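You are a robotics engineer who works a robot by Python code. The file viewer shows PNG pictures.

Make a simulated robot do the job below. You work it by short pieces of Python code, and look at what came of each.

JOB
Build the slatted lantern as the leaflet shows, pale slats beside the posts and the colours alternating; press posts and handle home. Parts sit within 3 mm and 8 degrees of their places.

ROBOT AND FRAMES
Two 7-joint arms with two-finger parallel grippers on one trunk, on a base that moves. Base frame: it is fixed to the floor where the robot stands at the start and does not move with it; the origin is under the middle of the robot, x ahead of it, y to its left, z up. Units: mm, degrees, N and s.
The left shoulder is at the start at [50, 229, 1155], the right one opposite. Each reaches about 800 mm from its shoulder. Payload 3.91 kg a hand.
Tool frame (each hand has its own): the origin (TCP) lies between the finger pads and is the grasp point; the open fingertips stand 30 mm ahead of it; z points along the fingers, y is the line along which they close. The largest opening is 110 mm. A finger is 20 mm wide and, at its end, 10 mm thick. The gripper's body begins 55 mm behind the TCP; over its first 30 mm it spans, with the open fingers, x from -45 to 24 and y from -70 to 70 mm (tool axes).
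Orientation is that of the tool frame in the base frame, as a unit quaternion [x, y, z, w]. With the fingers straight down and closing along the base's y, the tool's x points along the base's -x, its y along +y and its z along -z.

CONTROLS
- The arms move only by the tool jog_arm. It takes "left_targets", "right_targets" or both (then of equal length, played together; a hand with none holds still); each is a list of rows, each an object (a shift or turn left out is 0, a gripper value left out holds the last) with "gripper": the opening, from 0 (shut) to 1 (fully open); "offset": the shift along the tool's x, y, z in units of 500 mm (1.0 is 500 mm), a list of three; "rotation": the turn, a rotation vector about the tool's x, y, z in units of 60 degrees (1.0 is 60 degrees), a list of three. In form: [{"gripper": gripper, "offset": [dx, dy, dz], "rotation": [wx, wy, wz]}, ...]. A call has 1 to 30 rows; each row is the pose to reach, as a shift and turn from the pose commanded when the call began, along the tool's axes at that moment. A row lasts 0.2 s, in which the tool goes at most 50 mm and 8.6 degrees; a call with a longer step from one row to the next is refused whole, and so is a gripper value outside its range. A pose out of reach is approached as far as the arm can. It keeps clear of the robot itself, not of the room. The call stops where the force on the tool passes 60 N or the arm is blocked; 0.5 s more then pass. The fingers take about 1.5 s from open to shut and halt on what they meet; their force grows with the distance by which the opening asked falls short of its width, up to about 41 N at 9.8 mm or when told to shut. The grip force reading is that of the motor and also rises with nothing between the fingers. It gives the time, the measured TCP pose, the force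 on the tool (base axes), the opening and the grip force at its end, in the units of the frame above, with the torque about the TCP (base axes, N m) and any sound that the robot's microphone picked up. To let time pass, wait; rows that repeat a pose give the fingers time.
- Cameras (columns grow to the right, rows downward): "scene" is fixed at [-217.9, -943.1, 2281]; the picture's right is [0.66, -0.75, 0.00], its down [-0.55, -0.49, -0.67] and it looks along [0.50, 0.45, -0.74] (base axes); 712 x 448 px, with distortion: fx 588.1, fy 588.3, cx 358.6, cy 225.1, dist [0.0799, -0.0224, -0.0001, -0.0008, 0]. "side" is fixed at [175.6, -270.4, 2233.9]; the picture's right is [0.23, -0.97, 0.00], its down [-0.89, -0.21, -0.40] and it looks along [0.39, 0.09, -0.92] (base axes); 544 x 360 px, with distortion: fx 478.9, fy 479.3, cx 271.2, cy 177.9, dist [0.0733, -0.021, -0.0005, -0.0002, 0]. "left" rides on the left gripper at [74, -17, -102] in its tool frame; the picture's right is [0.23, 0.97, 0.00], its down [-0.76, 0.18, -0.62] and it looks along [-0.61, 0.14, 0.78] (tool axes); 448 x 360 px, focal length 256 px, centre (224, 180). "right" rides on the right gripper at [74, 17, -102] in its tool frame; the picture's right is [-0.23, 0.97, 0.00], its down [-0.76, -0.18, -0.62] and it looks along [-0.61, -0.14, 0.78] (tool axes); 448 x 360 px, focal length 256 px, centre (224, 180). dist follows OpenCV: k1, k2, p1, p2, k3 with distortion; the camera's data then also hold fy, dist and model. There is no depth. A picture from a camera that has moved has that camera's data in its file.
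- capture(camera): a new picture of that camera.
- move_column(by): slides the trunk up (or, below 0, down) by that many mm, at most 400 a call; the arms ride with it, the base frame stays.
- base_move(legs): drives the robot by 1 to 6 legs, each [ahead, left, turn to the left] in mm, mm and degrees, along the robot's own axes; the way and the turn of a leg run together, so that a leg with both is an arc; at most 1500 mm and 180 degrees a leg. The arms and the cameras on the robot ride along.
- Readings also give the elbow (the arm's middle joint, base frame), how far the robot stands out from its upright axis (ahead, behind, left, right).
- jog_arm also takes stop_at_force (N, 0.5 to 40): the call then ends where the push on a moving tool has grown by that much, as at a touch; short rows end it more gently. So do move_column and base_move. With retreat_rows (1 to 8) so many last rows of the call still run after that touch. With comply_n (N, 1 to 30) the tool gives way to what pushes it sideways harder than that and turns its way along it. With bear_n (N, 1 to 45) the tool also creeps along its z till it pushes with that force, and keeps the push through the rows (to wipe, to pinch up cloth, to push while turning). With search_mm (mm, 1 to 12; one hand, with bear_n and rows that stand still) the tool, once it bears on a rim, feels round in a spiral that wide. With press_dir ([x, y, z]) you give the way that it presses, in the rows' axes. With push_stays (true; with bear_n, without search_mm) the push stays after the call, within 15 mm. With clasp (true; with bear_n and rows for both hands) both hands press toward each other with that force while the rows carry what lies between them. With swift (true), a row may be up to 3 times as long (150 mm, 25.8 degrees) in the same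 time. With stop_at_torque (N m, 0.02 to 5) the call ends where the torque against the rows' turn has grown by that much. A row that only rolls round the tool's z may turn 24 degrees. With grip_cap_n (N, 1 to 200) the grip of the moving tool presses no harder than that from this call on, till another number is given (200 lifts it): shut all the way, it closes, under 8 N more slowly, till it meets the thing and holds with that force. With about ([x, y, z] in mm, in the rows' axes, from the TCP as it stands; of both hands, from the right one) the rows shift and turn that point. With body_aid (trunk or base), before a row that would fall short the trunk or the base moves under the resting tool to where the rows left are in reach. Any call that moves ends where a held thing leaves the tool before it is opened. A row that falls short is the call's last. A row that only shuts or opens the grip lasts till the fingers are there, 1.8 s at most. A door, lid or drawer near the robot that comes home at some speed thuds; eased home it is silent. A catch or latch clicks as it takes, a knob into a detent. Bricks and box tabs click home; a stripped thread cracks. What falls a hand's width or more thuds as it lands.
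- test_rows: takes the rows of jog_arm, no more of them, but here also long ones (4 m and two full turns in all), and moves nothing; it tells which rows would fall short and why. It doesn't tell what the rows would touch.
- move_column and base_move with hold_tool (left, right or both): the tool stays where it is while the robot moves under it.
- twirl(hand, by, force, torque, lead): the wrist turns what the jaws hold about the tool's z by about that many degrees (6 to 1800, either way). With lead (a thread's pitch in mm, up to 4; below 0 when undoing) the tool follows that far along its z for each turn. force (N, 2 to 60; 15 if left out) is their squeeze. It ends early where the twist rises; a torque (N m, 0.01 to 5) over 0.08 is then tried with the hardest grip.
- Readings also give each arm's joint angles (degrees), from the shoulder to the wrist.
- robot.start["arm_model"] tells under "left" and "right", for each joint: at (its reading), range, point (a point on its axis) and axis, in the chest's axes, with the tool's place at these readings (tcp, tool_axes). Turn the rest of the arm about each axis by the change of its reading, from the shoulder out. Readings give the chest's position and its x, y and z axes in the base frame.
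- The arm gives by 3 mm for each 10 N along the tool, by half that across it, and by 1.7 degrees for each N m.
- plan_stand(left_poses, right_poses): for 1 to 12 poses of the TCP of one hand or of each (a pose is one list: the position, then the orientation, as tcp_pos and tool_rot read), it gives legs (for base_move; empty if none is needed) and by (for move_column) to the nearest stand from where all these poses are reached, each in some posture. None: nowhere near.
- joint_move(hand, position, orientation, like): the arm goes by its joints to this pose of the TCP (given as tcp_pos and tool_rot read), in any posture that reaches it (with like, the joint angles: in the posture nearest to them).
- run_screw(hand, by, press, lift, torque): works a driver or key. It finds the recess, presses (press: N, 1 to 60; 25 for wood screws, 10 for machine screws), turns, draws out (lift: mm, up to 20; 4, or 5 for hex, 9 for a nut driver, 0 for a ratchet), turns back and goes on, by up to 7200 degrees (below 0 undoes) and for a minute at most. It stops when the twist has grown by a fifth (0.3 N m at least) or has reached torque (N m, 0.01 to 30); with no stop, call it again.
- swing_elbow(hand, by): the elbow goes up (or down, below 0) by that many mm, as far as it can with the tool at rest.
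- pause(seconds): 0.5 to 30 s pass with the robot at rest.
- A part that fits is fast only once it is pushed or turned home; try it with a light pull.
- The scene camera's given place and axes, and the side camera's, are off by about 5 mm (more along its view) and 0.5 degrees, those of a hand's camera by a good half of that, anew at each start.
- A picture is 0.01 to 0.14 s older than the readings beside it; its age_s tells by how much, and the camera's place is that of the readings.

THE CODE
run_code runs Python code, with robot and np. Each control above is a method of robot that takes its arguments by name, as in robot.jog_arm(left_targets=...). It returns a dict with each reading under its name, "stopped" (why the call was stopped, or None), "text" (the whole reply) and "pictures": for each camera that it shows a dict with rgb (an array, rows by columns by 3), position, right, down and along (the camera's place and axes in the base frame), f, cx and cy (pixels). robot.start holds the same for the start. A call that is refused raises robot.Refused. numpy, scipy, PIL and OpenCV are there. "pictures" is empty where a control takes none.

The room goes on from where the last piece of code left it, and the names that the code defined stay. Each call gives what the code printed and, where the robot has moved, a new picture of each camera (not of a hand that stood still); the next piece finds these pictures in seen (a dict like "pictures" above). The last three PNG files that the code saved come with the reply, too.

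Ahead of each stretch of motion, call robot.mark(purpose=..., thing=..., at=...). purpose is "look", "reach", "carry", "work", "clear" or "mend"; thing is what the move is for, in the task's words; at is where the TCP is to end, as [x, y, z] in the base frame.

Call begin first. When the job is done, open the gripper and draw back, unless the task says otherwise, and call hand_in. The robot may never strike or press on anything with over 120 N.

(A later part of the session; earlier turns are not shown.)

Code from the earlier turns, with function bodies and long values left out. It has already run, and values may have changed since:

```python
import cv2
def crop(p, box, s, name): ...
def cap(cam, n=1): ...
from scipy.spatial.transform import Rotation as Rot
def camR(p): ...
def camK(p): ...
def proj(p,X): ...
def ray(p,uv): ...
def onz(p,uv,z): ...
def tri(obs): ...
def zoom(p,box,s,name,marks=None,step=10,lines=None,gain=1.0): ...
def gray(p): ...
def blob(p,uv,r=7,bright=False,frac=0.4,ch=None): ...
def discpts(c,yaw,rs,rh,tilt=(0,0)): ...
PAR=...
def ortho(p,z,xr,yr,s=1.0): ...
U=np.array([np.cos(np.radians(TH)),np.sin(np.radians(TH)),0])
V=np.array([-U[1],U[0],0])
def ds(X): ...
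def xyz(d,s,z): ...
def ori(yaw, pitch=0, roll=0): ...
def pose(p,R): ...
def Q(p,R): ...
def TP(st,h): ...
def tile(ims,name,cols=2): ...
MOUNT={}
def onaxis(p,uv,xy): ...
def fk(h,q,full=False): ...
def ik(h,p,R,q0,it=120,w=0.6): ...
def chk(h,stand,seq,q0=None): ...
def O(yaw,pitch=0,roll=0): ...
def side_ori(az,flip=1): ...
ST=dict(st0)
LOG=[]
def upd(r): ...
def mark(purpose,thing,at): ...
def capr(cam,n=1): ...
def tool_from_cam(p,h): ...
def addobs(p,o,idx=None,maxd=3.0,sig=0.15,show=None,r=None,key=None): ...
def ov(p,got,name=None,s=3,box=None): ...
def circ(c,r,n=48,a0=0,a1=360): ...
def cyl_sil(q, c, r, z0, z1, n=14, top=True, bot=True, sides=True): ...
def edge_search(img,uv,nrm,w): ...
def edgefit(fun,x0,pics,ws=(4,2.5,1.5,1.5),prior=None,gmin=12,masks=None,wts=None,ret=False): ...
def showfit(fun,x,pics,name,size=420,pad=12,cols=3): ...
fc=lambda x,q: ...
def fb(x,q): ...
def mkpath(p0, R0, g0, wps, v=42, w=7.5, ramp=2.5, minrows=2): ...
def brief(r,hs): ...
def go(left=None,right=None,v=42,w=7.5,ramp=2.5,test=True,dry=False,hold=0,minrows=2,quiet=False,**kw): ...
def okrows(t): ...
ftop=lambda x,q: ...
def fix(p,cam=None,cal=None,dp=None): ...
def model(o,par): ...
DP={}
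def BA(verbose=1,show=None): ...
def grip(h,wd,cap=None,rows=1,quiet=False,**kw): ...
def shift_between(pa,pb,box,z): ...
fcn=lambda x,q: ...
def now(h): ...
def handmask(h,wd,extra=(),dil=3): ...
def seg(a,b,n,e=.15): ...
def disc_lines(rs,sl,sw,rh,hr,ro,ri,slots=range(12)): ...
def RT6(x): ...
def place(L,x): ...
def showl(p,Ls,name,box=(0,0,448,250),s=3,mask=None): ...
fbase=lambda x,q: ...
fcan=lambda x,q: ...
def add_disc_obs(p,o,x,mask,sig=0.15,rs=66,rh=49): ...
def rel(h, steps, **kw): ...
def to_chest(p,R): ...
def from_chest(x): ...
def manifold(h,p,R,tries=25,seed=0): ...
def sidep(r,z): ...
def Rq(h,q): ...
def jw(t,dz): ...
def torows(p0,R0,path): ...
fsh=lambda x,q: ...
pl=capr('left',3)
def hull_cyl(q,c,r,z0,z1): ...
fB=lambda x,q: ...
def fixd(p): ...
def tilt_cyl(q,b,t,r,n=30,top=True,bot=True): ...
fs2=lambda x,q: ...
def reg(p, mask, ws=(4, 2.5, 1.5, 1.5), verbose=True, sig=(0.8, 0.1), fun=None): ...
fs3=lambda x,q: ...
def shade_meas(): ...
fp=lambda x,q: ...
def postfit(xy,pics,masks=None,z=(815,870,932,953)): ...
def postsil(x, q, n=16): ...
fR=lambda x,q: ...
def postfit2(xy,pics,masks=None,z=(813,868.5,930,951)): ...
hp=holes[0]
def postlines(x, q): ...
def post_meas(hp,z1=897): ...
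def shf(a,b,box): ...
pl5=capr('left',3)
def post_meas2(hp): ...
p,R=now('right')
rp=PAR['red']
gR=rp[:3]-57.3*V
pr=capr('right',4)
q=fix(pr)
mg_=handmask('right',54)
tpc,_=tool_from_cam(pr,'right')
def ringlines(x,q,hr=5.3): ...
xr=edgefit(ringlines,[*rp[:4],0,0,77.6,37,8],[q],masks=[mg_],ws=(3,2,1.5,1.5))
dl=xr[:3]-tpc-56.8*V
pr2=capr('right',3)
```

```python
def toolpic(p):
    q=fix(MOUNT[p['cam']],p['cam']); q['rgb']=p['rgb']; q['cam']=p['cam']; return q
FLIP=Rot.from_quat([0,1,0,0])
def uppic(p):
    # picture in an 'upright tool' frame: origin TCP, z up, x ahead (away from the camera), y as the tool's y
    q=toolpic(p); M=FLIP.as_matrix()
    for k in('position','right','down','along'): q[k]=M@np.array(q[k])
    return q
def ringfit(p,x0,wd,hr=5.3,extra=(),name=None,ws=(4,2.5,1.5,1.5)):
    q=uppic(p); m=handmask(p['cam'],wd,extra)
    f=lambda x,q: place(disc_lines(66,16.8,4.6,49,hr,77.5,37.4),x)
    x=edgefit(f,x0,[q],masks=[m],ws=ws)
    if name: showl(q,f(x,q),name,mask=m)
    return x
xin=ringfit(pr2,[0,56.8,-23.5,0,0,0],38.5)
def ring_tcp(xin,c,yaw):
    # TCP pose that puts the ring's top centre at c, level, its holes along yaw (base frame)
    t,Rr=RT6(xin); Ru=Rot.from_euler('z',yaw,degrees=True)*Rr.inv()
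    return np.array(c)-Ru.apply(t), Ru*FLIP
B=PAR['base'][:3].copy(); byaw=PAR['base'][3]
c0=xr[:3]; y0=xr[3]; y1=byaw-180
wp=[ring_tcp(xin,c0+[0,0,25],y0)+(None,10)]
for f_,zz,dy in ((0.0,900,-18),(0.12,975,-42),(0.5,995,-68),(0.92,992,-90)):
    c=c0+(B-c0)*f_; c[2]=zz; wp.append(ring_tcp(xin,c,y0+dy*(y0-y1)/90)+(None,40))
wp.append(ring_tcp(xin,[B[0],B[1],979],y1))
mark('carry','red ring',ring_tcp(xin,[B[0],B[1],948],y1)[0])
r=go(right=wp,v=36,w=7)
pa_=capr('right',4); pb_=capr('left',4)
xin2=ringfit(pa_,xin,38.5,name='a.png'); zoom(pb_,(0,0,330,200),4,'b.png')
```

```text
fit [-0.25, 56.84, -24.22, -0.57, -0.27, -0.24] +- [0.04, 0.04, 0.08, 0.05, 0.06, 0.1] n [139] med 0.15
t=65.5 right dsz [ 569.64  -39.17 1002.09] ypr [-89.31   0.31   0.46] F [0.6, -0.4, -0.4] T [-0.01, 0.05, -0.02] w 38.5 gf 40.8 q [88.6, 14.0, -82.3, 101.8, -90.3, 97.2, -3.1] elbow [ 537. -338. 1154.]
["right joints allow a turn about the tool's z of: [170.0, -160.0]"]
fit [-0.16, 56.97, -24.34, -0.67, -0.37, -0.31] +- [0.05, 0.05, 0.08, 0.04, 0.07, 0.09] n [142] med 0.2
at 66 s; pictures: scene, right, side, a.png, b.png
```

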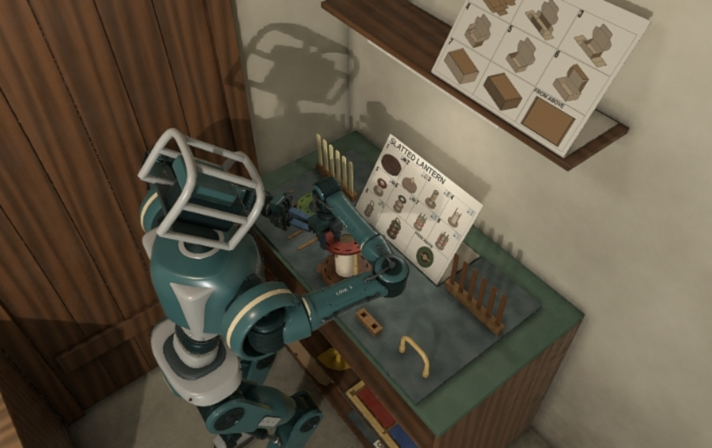

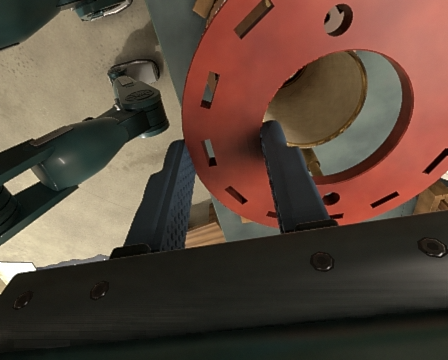

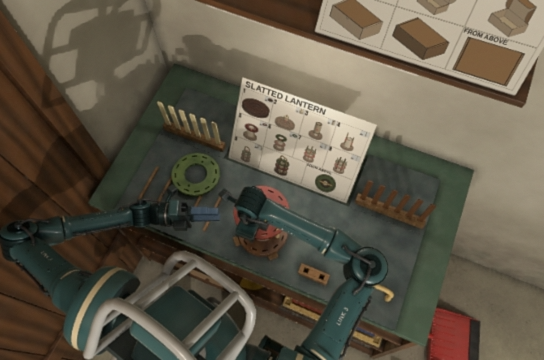

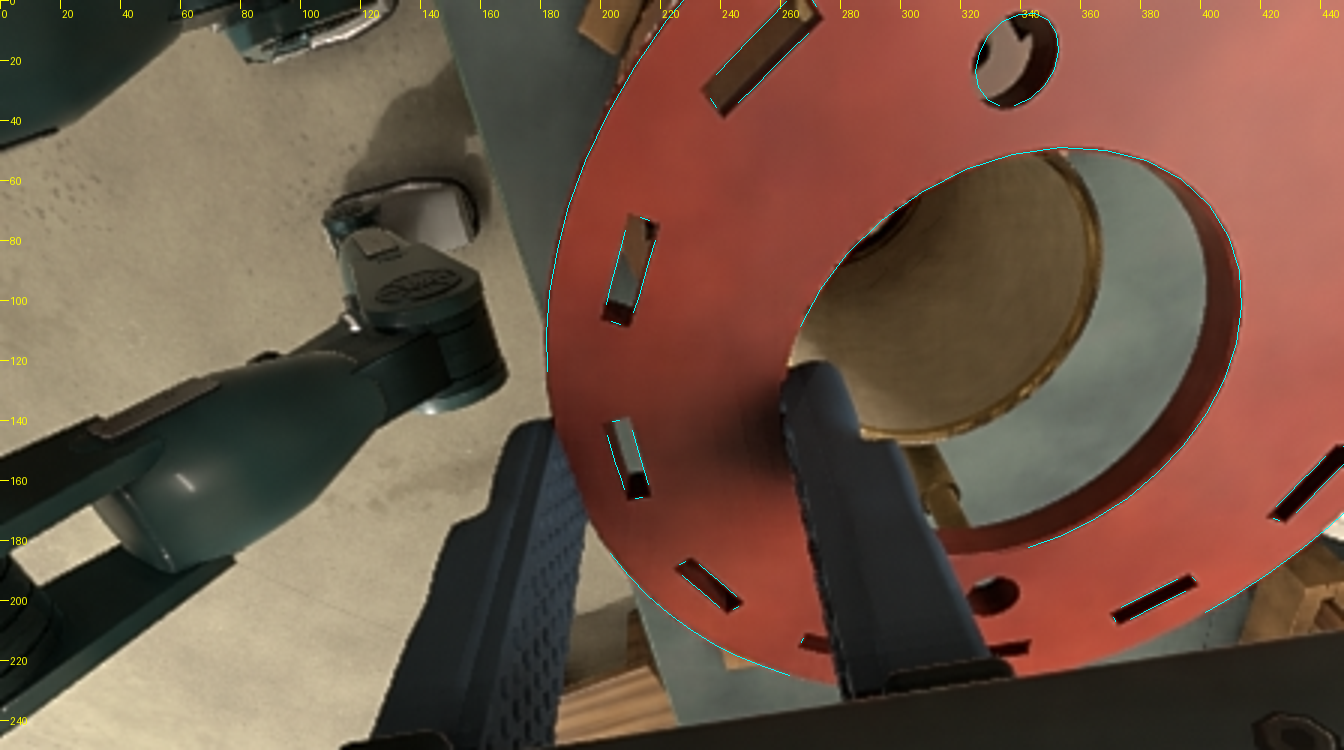

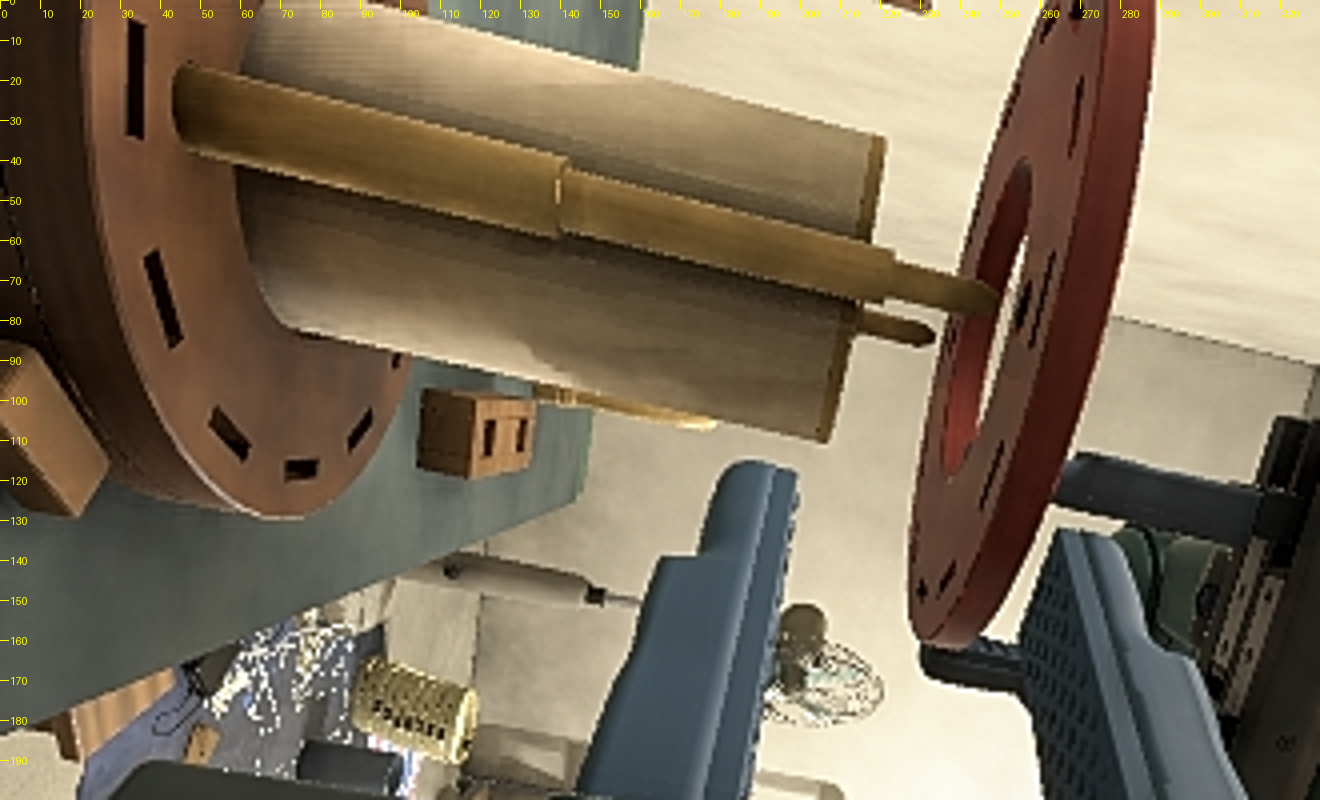

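```python
def ring_world(p,xin):
    q=fix(p); u=uppic(p); Rw=Rot.from_matrix(camR(q).T@camR(u)); tw=np.array(q['position'])-Rw.apply(u['position'])
    t,Rr=RT6(xin); c=Rw.apply(t)+tw; Rr=Rw*Rr; e=Rr.as_matrix()
    return c,np.degrees(np.arctan2(e[1,0],e[0,0])),np.degrees(ds(e[:,2])[:2])
c,yw,tl=ring_world(pa_,xin2); print('ring',ds(c),yw+180,tl)
qa=fix(pa_); inner=proj(qa,circ(c-[0,0,8],35.5,40)); top=proj(qa,circ(c,35.5,40))
def inpoly(*polys): return lambda uv: np.array([all(cv2.pointPolygonTest(P.astype(np.float32),(float(u),float(v)),False)>0 for P in polys) for u,v in uv])&handmask('right',38.5)(uv)
xsh=edgefit(lambda x,q:[circ([x[0],x[1],939],34.55,80)],B[:2],[qa],masks=[inpoly(inner,top)]); print('shade-ring',ds(np.r_[xsh,0]-c)[:2])
ql=fix(pb_,dp=DP[(id(pl),'left')])
mL=handmask('left',36,[hull_cyl(ql,B,36,815,940),hull_cyl(ql,hp,8.5,817,900)])
xbl=edgefit(lambda x,q: fB([x[0],x[1],B[2],x[2],0,0],q),[B[0],B[1],byaw],[ql],masks=[mL]); print('base now',ds(np.r_[xbl[:2],0]),xbl[2],'was',ds(B),byaw)
fru=lambda x,q: place([circ([0,0,-8],77.5,90),circ([0,0,-8],37.4,50),circ([0,0,0],77.5,30,120,240)],[x[0],x[1],x[2],y1,x[3],x[4]])
xl=edgefit(fru,[*c,0,0],[ql],masks=[handmask('left',36)],ws=(3,2,1.5,1.5)); print('ring from left',ds(xl[:3]))
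showl(ql,fru(xl,ql),'a.png',box=(190,0,310,180),s=6)
```

```text
ring [626.49 -37.57 978.35] 80.35159209120938 [-0.04 -0.  ]
fit [609.71, -141.75] +- [0.06, 0.13] n [27] med 0.19
shade-ring [-1.64  0.03]
fit [611.46, -142.08, 85.29] +- [0.18, 0.21, 0.34] n [41] med 0.43
base now [626.62 -37.57   0.  ] 85.2944958913017 was [627.02 -37.45 816.82] 80.28986225850608
fit [612.73, -143.51, 979.38, -0.33, -0.03] +- [0.14, 0.62, 0.1, 0.05, 0.07] n [118] med 0.16
ring from left [628.12 -38.77 979.38]
at 66 s; pictures: a.png
```

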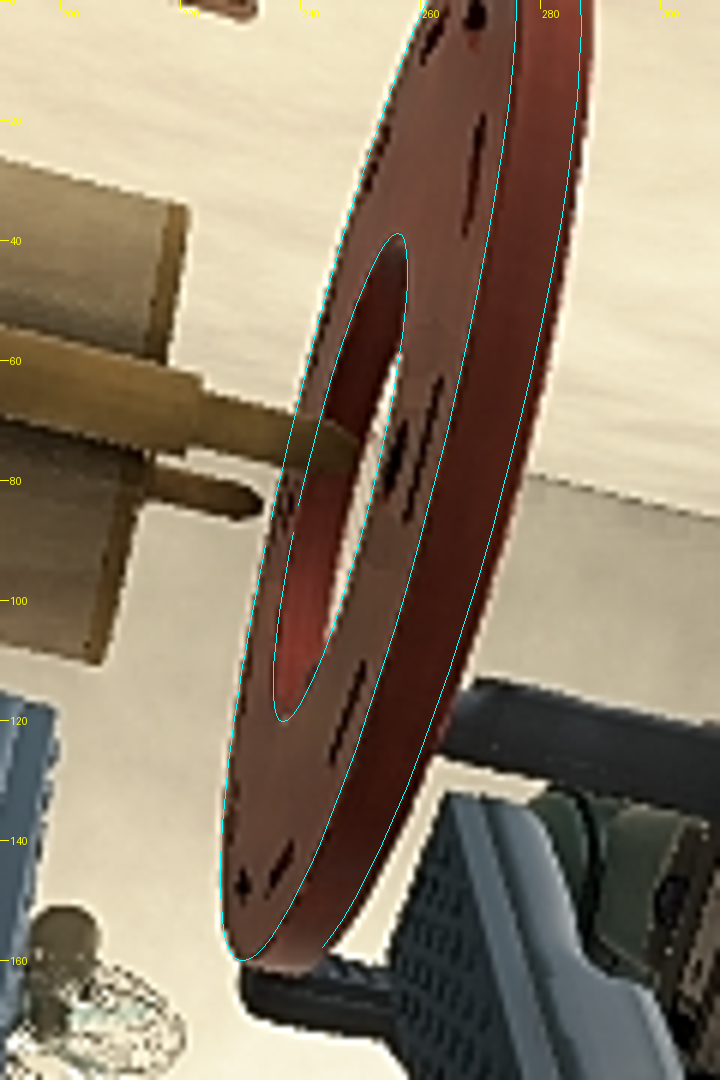

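```python
ql=fix(pb_); print(ql['position'],fix(pl)['position'],fix(pl5)['position'])
mL=handmask('left',36,[hull_cyl(ql,B,36,815,940),hull_cyl(ql,hp,8.5,817,900)])
fb4=lambda x,q: fB([x[0],x[1],x[2],x[3],0,0],q)
xbl=edgefit(fb4,[B[0]-.5,B[1],B[2],byaw],[ql],masks=[mL],ws=(3,2,1.5,1.5),prior=([*B,byaw],[2,2,1,.5])); print('base now',ds(xbl[:3]),xbl[3])
fru=lambda x,q: place([circ([0,0,-x[5]],77.5,90),circ([0,0,-x[5]],37.4,50),circ([0,0,0],77.5,30,120,240)],[x[0],x[1],x[2],y1,x[3],x[4]])
xl=edgefit(fru,[*c,0,0,9],[ql],masks=[handmask('left',36)],ws=(3,2,1.5,1.5)); print('ring from left',ds(xl[:3]))
hh=discpts(xbl[:3],xbl[3],66,49)[12:]
Lp=[l for h_ in hh for l in cyl_sil(ql,h_,3.25,943.5,962,top=False,bot=False)]
tile([showl(ql,fb4(xbl,ql),None,box=(0,0,120,140),s=6,mask=mL),showl(ql,Lp+fru(xl,ql)+[circ([*h_[:2],xl[2]-xl[5]],5.3) for h_ in discpts(xl[:3],yw,66,49)[12:]],None,box=(200,45,280,115),s=12)],'a.png')
```

```text
[629.09 121.11 930.99] [627.89 121.92 930.49] [629.09 121.21 930.99]
fit [611.9, -143.73, 818.58, 80.26] +- [0.15, 0.4, 0.2, 0.11] n [93] med 0.11
base now [627.33 -39.13 818.58] 80.25538436155215
fit [612.6, -143.71, 981.07, -0.3, -0.03, 9.62] +- [0.16, 0.68, 0.19, 0.05, 0.06, 0.12] n [139] med 0.16
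ring from left [628.03 -38.99 981.07]
at 66 s; pictures: a.png
```

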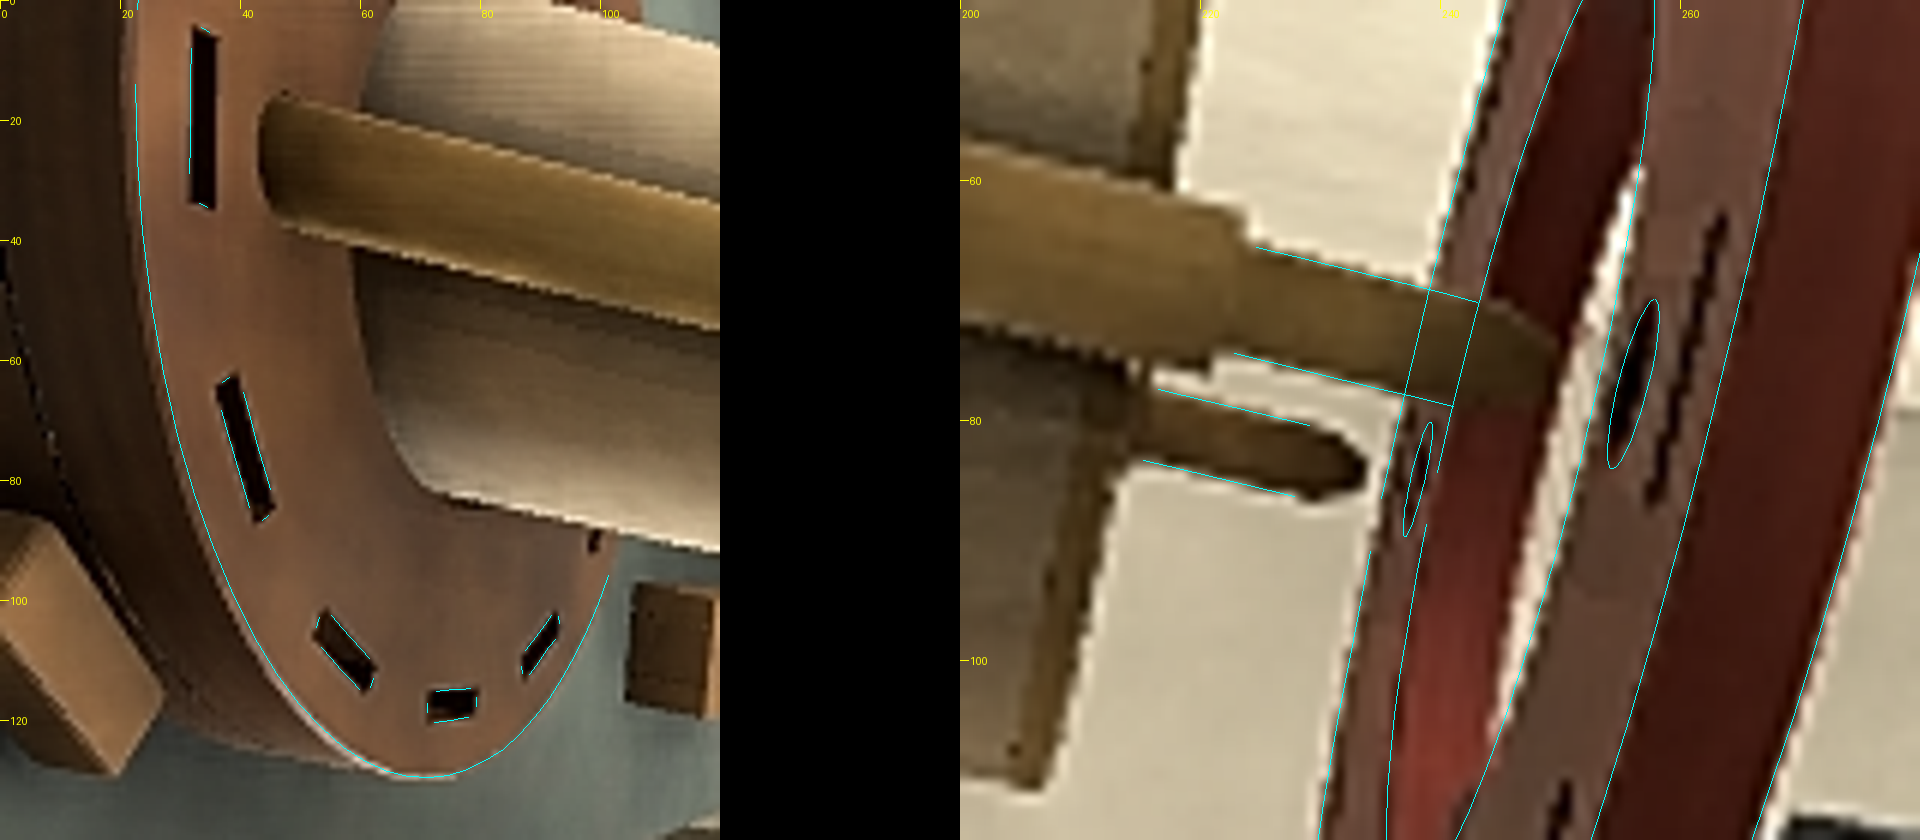

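```python
r=rel('right',[(-0.8*U+[0,0,-3],),(-0.8*U+[0,0,-21],)],v=4.5,ramp=1,stop_at_force=3)
def ring_vs_posts(xin,wd=38.5,hr=5.3,h='right',name='a.png'):
    a=capr(h,5); q=uppic(a); t,Rr=RT6(xin); hl=Rr.apply([[49,0,0],[-49,0,0]])+t
    ex=[hull_cyl(q,h_,4,h_[2],h_[2]+14) for h_ in hl]
    x=ringfit(a,xin,wd,hr,extra=ex,ws=(2,1.5,1.5)); t,Rr=RT6(x); hl=Rr.apply([[49,0,0],[-49,0,0]])+t
    ims=[]
    for h_ in hl:
        u=proj(q,h_+[0,0,3])[0]; ims.append(showl(q,[circ(h_,hr)],None,box=(int(u[0])-26,int(u[1])-26,int(u[0])+26,int(u[1])+26),s=14))
    tile(ims,name); return a,q,x,hl
a_,q_,xin3,hl=ring_vs_posts(xin2)
pb2=capr('left',4); zoom(pb2,(190,20,290,130),9,'b.png',gain=1.3)
```

```text
t=67.0 right dsz [567.15 -38.94 981.63] ypr [-89.28   0.32   0.51] F [0.3, -0.1, -0.5] T [0.02, 0.07, 0.0] w 38.5 gf 40.5 q [86.7, 14.2, -84.0, 102.5, -92.5, 95.3, -2.9] elbow [ 535. -336. 1140.]
["right joints allow a turn about the tool's z of: [170.0, -170.0]"]
fit [-0.2, 56.94, -24.29, -0.68, -0.35, -0.29] +- [0.06, 0.05, 0.09, 0.06, 0.07, 0.11] n [126] med 0.19
at 67 s; pictures: scene, right, side, a.png, b.png
```

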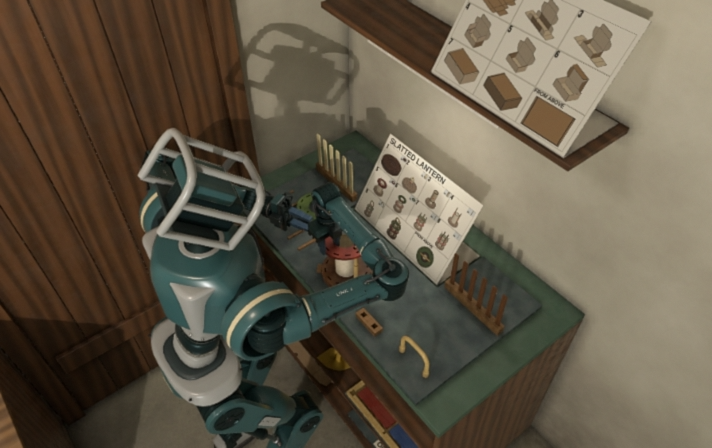

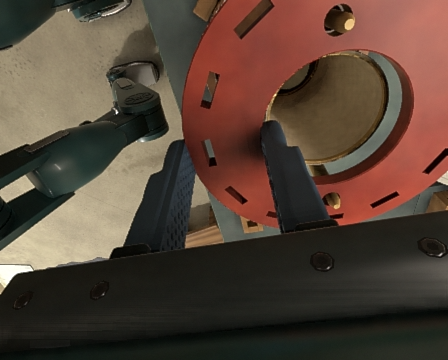

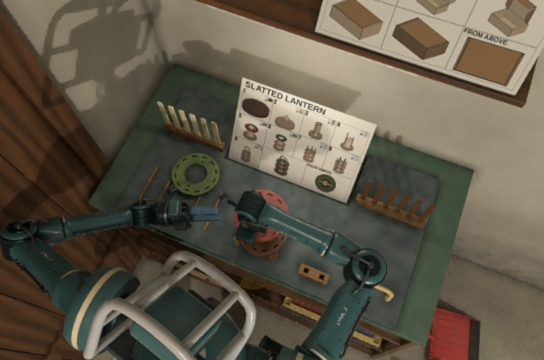

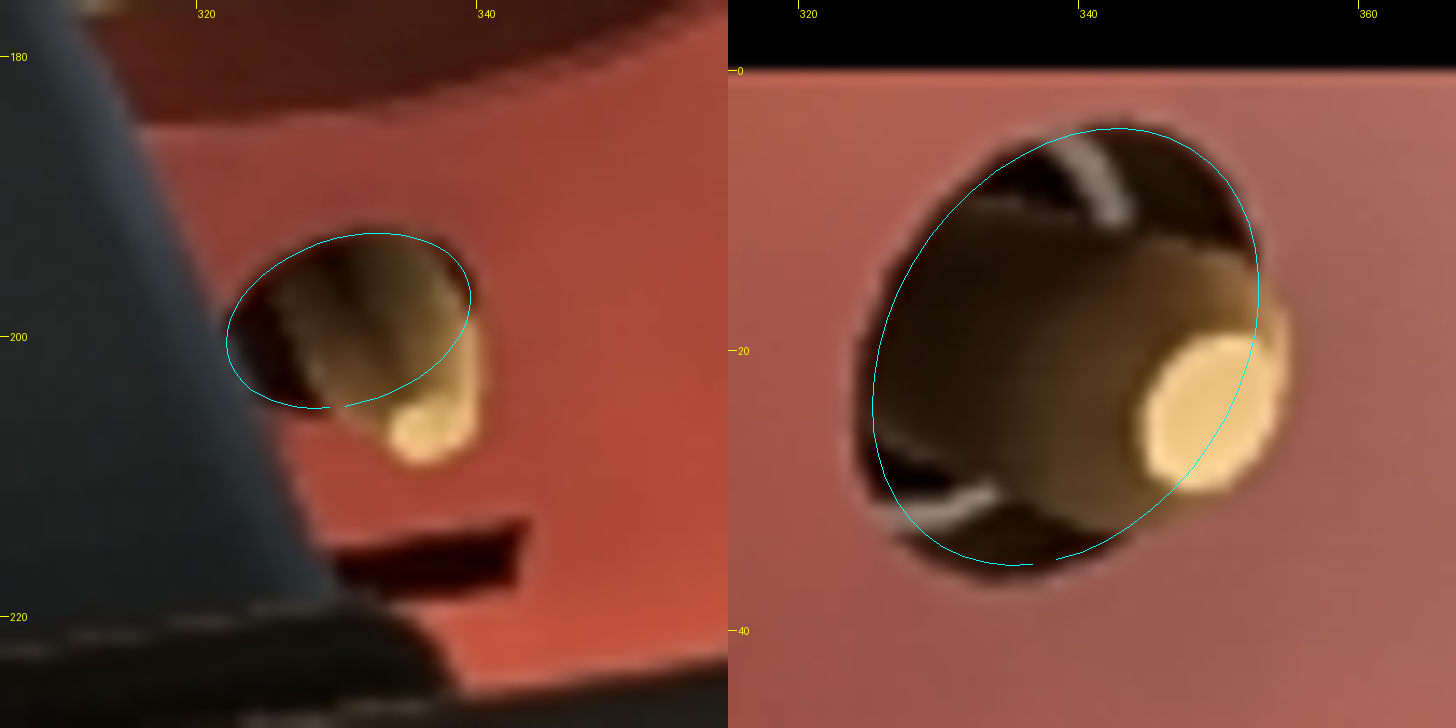

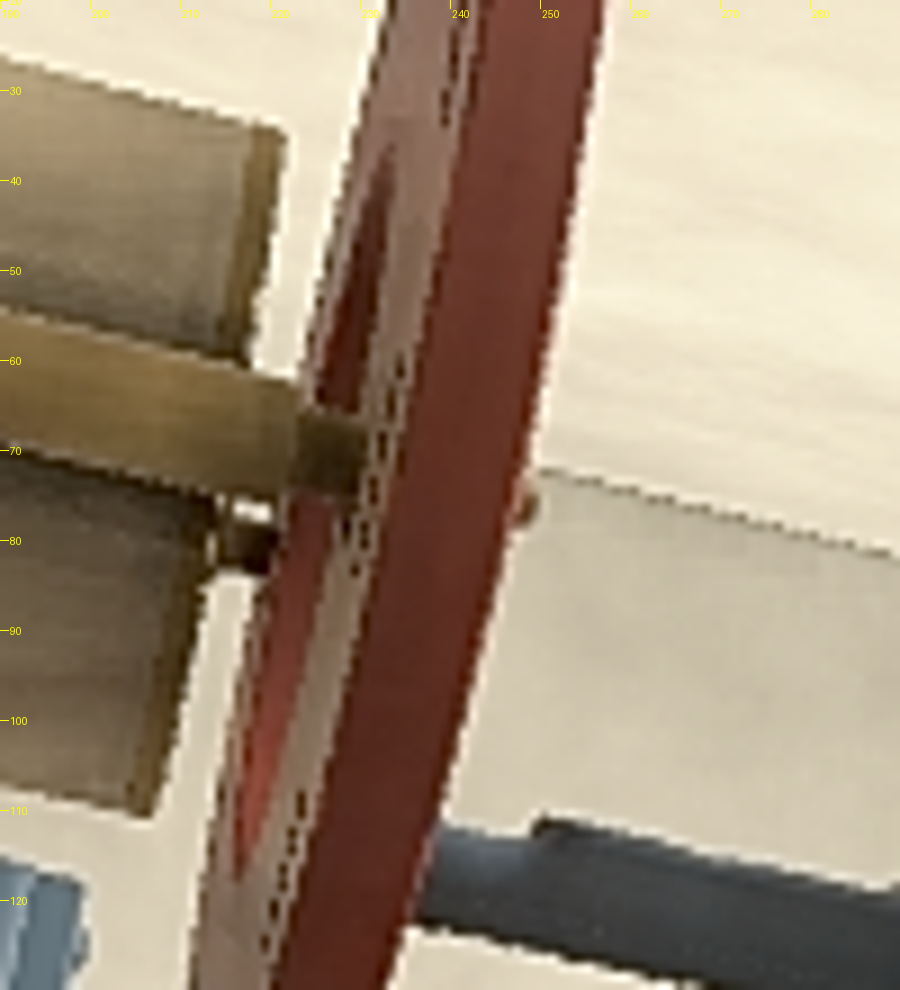

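```python
def tipc(p,uv,r=7):
    g=p['rgb'][...,1].astype(np.float32); s=8; u0,v0=int(uv[0])-r,int(uv[1])-r
    w=cv2.resize(g[v0:v0+2*r+1,u0:u0+2*r+1],None,fx=s,fy=s,interpolation=cv2.INTER_CUBIC); c=w[(r*s):(r+1)*s,(r*s):(r+1)*s].mean()
    n,lab=cv2.connectedComponents((w>0.86*c).astype(np.uint8)); yy,xx=np.nonzero(lab==lab[r*s+4,r*s+4])
    return np.array([u0+(xx.mean()+.5)/s,v0+(yy.mean()+.5)/s]),len(xx)/s/s
print(tipc(a_,(336.6,207)),tipc(a_,(349.5,24.5)))
xh=edgefit(lambda x,q:[circ([x[0],x[1],hl[1][2]],x[2],24)],[*hl[1][:2],5.5],[q_],ws=(2,1.5),masks=[lambda uv:~((uv[:,0]>342)&(uv[:,1]>13))]); print(hl)
def tips_off(q,hl,uvs):
    for dz in (5,6,7,8,9):
        T=np.array([onz(q,[uv],h_[2]+dz)[0] for uv,h_ in zip(uvs,hl)]); print(dz,'spacing',np.linalg.norm(T[0]-T[1]).round(2),'far',(T[0]-hl[0])[:2],'near',(T[1]-hl[1])[:2])
tips_off(q_,hl,[(336.8,206.8),(349.5,24.5)])
print(ring_world(a_,xin3)[0])
```

```text
(array([336.91, 206.6 ]), 16.234375) (array([349.64,  24.41]), 75.765625)
fit [-49.1, 57.29, 5.55] +- [0.04, 0.06, 0.04] n [19] med 0.1
[[ 48.79  56.36 -24.03]
 [-49.2   57.53 -24.54]]
5 spacing 99.03 far [2.42 2.03] near [1.39 2.26]
6 spacing 98.16 far [1.33 1.65] near [1.17 1.88]
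7 spacing 97.29 far [0.25 1.28] near [0.96 1.5 ]
8 spacing 96.43 far [-0.83  0.91] near [0.75 1.12]
9 spacing 95.56 far [-1.91  0.54] near [0.53 0.74]
[ 609.13 -142.08  957.63]
at 67 s; pictures: none, as the robot has not moved
```

```python
r=rel('right',[(1.65*U-1.0*V+[0,0,-1.0],),(1.65*U-1.0*V+[0,0,-2.5],)],v=2,ramp=1)
a_,q_,xin3,hl=ring_vs_posts(xin3,hr=5.55)
```

```text
t=67.7 right dsz [569.26 -39.01 979.93] ypr [-89.19   0.34   0.42] F [0.0, 0.0, -0.3] T [-0.01, 0.07, 0.0] w 38.5 gf 40.0 q [86.5, 14.3, -84.1, 102.1, -92.7, 95.2, -3.3] elbow [ 535. -339. 1142.]
["right joints allow a turn about the tool's z of: [180.0, -160.0]"]
fit [-0.15, 56.9, -24.28, -0.63, -0.3, -0.23] +- [0.06, 0.05, 0.09, 0.05, 0.07, 0.11] n [131] med 0.19
at 68 s; pictures: scene, side, a.png
```

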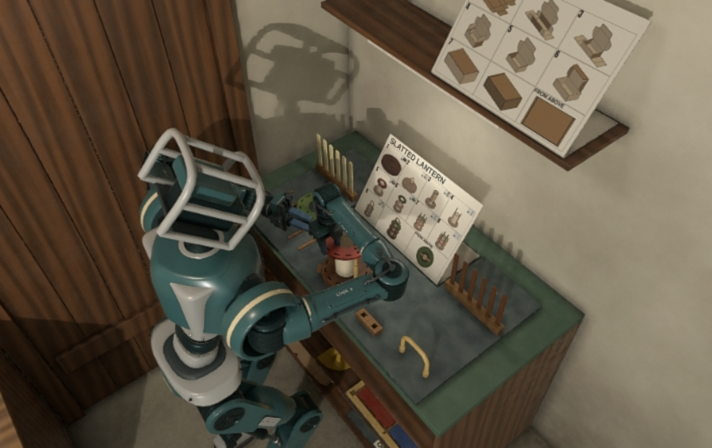

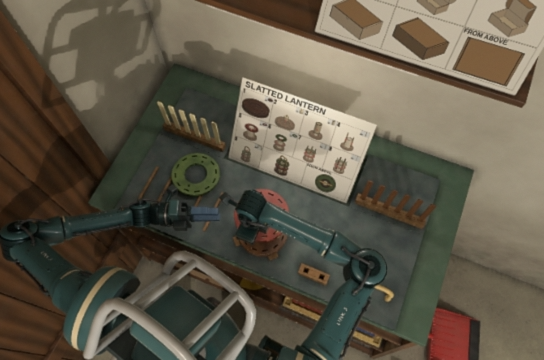

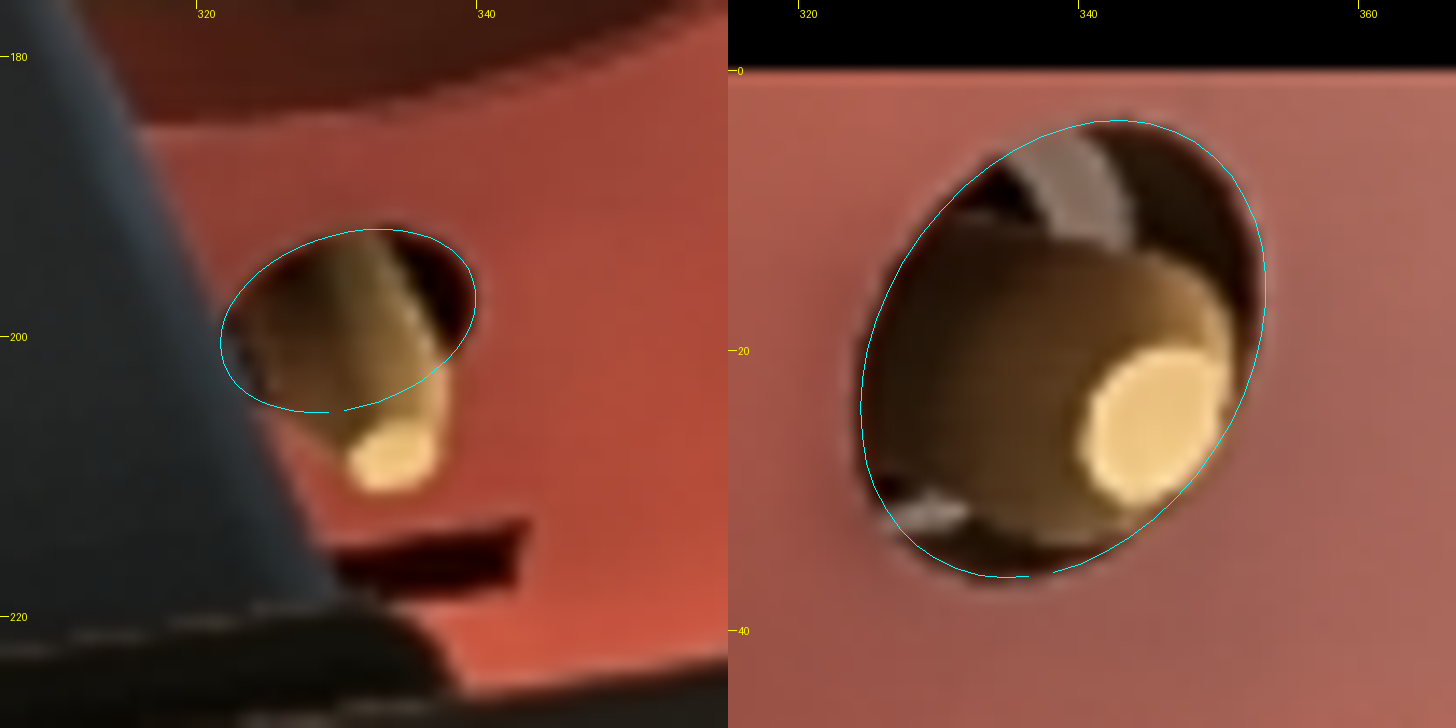

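```python
def tips_solve(q,hl,uvs,verbose=True):
    from scipy.optimize import brentq
    Tt=lambda dz: np.array([onz(q,[uv],h_[2]+dz)[0] for uv,h_ in zip(uvs,hl)])
    dz=brentq(lambda dz: np.linalg.norm(Tt(dz)[0]-Tt(dz)[1])-np.linalg.norm(hl[0]-hl[1]),-30,40); o=(Tt(dz)-hl)[:,:2]
    if verbose: print('dz',round(dz,2),'far',o[0],'near',o[1],'turn deg',np.degrees((o[0,1]-o[1,1])/(hl[0][0]-hl[1][0])).round(2))
    return dz,o
uvs=[tipc(a_,(334,208.5))[0],tipc(a_,(345.3,25.3))[0]]; print(uvs)
dz,o=tips_solve(q_,hl,uvs)
# check the holes' own centres
for k,(msk) in enumerate([lambda uv:(uv[:,1]<200)|(uv[:,0]<325),lambda uv:uv[:,0]>0]):
    xh=edgefit(lambda x,q:[circ([x[0],x[1],hl[k][2]],x[2],32)],[*hl[k][:2],5.55],[q_],ws=(1.5,1.2),masks=[msk],prior=([0,0,5.55],[1e3,1e3,.05])); print(hl[k])
```

```text
[array([334.23, 208.6 ]), array([345.55,  25.17])]
dz 7.78 far [ 0.62 -0.44] near [ 0.62 -0.16] turn deg -0.16
fit [48.9, 56.35, 5.49] +- [0.17, 0.08, 0.1] n [22] med 0.08
[ 48.84  56.36 -24.08]
fit [-49.13, 57.24, 5.55] +- [0.03, 0.03, 0.02] n [31] med 0.08
[-49.15  57.44 -24.48]
at 68 s; pictures: none, as the robot has not moved
```

```python
def rel_about(h,c,steps,**kw):
    # steps: (shift of point c, yaw deg about c)
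    p,R=now(h); w=[]
    for sft,yw in steps:
        Rz=Rot.from_euler('z',yw,degrees=True); w.append((np.array(c)+np.array(sft)+Rz.apply(p-np.array(c)),Rz*R))
    return go(**{h:w},**kw)
cc=ring_world(a_,xin3)[0]; s_=-0.65*V-0.15*U
r=rel_about('right',cc,[(s_+[0,0,-1.5],-0.22),(s_+[0,0,-10],-0.22)],v=2.5,ramp=1,stop_at_force=2.5)
a_,q_,xin3,hl=ring_vs_posts(xin3,hr=5.55)
pb3=capr('left',4); zoom(pb3,(170,20,290,180),7,'b.png',gain=1.3)
```

```text
t=69.2 right dsz [569.69 -40.6  975.11] ypr [-89.82   0.37   0.78] F [0.0, 0.2, 0.5] T [-0.01, -0.01, 0.02] w 38.5 gf 40.6 q [86.1, 14.5, -84.6, 102.5, -93.5, 94.8, -2.7] elbow [ 533. -341. 1142.]
STOPPED stopped in row 5 (right hand): the force on the tool changed by as much as was asked; the commanded pose now lies on the row's line, as far along as the tool got
["right joints allow a turn about the tool's z of: [180.0, -170.0]", "stopped in row 5 (right hand): the force on the tool changed by as much as was asked; the commanded pose now lies on the row's line, as far along as the tool got"]
fit [-0.12, 56.92, -24.28, -0.64, -0.3, -0.21] +- [0.05, 0.04, 0.09, 0.05, 0.07, 0.1] n [128] med 0.18
at 69 s; pictures: scene, right, side, a.png, b.png
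```

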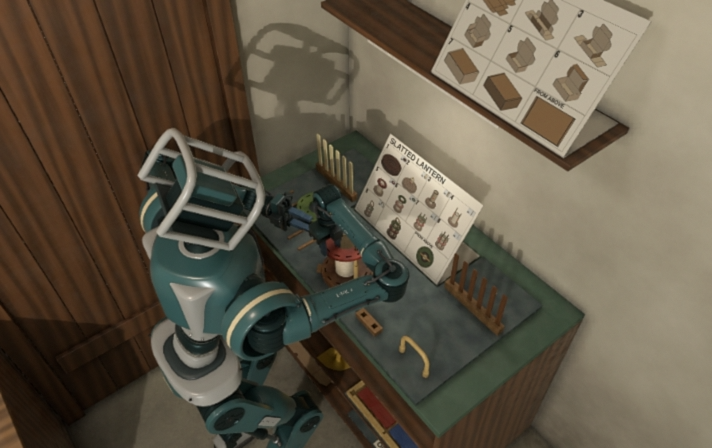

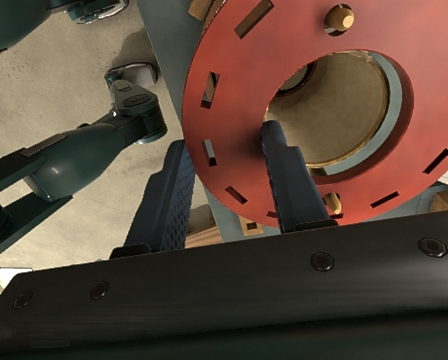

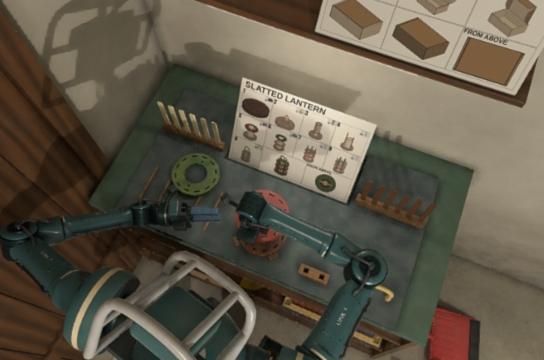

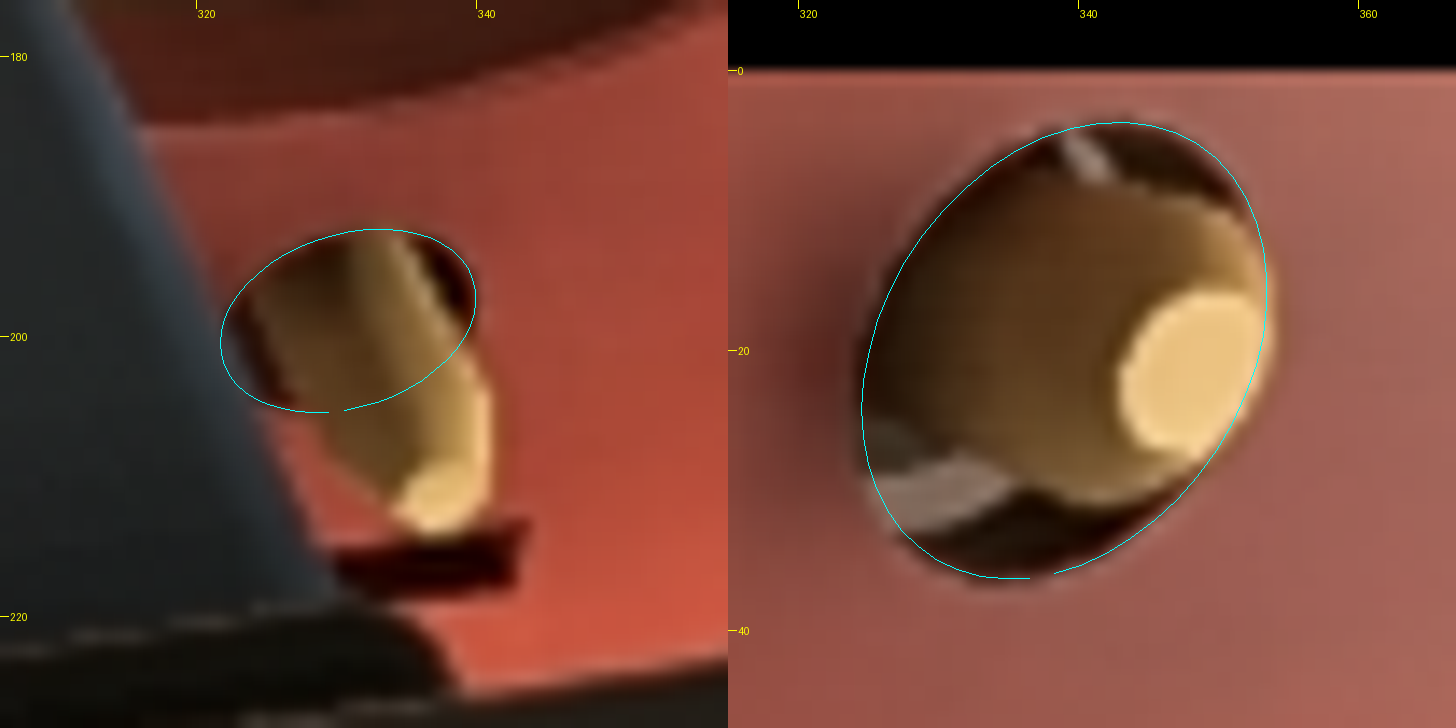

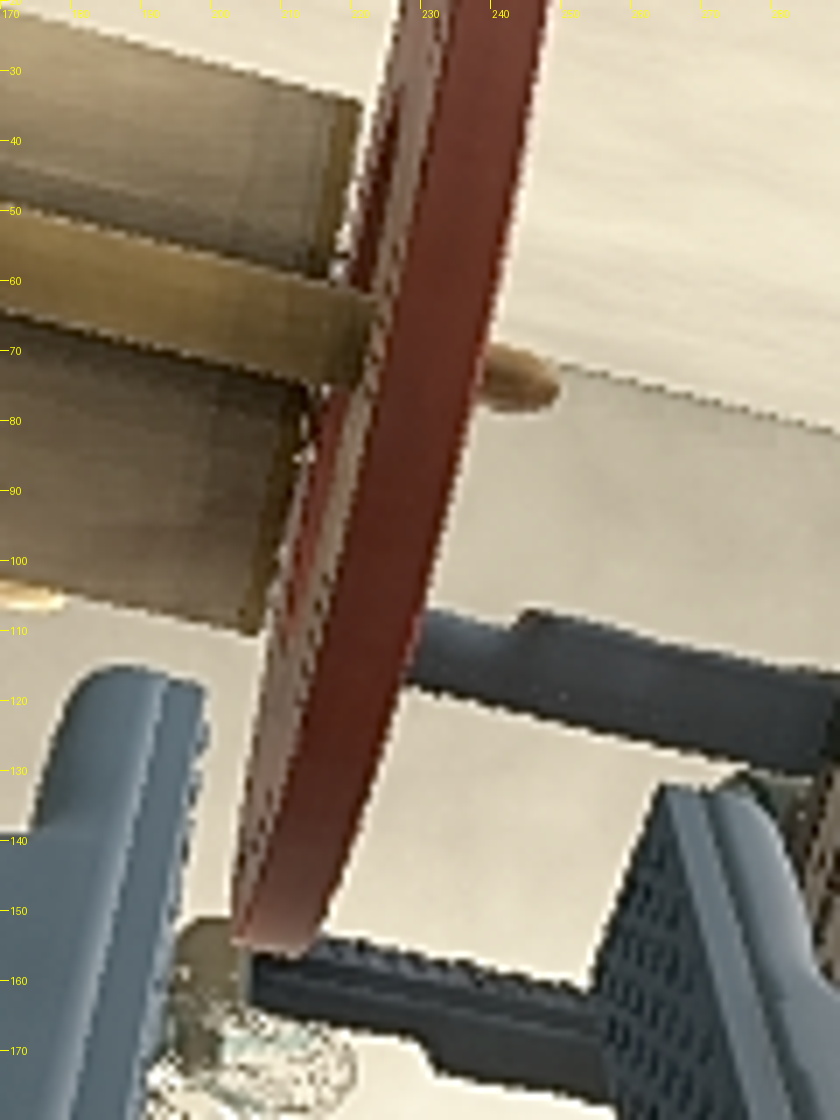

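```python
uvs=[(337.3,211.6),tipc(a_,(348.2,21.7))[0]]; print(uvs,tipc(a_,(337,212)))
dz,o=tips_solve(q_,hl,uvs)
for L in LOG[-4:]: print(ds(L['right_tcp_pos']),L['right_tool_rot'],L['right_joint angles'],L['chest position'])
```

```text
[(337.3, 211.6), array([348.41,  21.53])] (array([338.33, 210.57]), 21.703125)
dz 12.22 far [-1.3 -0.2] near [-1.3 -0.9] turn deg 0.41
[ 569.94  -39.82 1001.9 ] [0.76, 0.65, 0.005, 0.002] [88.6, 14.0, -82.3, 101.8, -90.3, 97.2, -3.1] [169.9, -82.8, 1156.6]
[567.14 -38.88 981.9 ] [0.76, 0.65, 0.005, 0.001] [86.7, 14.2, -84.0, 102.5, -92.5, 95.3, -2.9] [169.9, -82.8, 1156.6]
[569.54 -39.28 978.8 ] [0.76, 0.65, 0.005, 0.001] [86.5, 14.3, -84.1, 102.1, -92.7, 95.2, -3.3] [170.0, -82.8, 1156.6]
[569.89 -40.75 975.1 ] [0.764, 0.646, 0.007, 0.003] [86.1, 14.5, -84.6, 102.5, -93.5, 94.8, -2.7] [169.8, -82.8, 1156.6]
at 69 s; pictures: none, as the robot has not moved
```

```python
cc=ring_world(a_,xin3)[0]; s_=1.25*V-0.45*U
r=rel_about('right',cc,[(s_+[0,0,-0.3],0.25)],v=0.7,ramp=1)
a_,q_,xin3,hl=ring_vs_posts(xin3,hr=5.55)
```

```text
t=70.0 right dsz [568.75 -38.95 975.44] ypr [-89.39  -0.     0.5 ] F [0.6, -0.6, -1.2] T [0.01, 0.04, -0.06] w 38.5 gf 41.2 q [86.2, 14.0, -84.7, 102.1, -93.1, 95.1, -2.9] elbow [ 538. -337. 1140.]
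["right joints allow a turn about the tool's z of: [180.0, -160.0]"]
fit [-0.08, 56.86, -24.29, -0.58, -0.21, -0.13] +- [0.05, 0.04, 0.09, 0.05, 0.07, 0.11] n [131] med 0.18
at 70 s; pictures: scene, side, a.png
```

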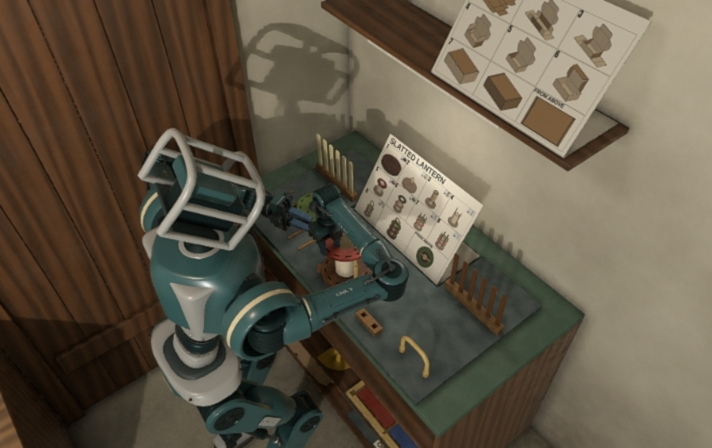

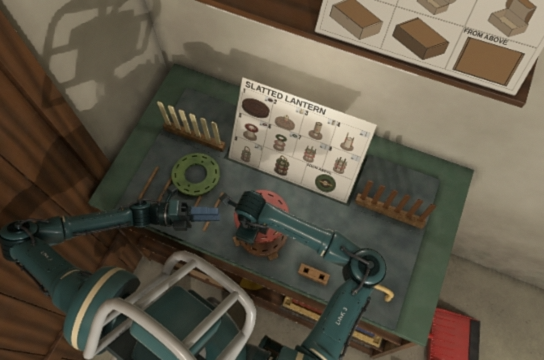

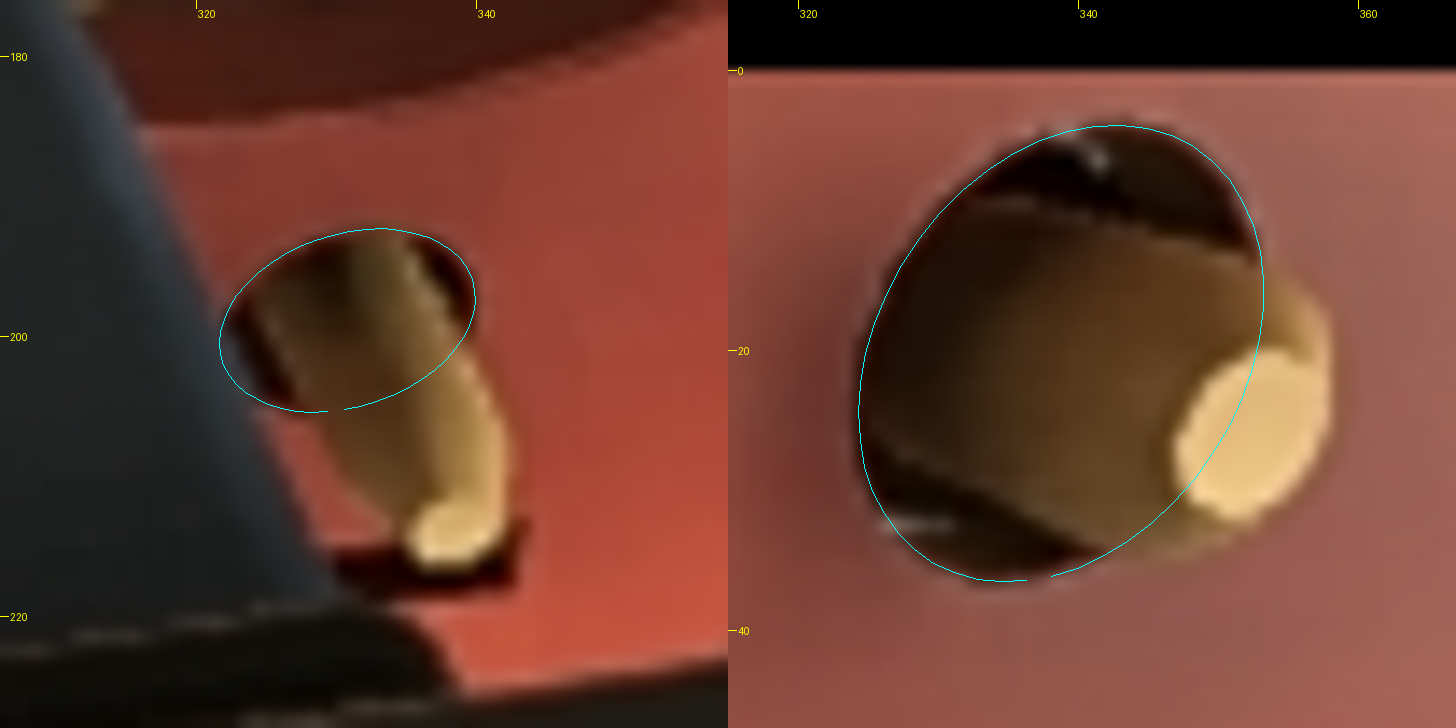

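```python
uvs=[(338.3,213.9),tipc(a_,(352.3,26))[0]]; print(uvs)
dz,o=tips_solve(q_,hl,uvs)
```

```text
[(338.3, 213.9), array([352.6 ,  25.96])]
dz 12.7 far [0.3  0.29] near [0.31 0.56] turn deg -0.15
at 70 s; pictures: none, as the robot has not moved
```

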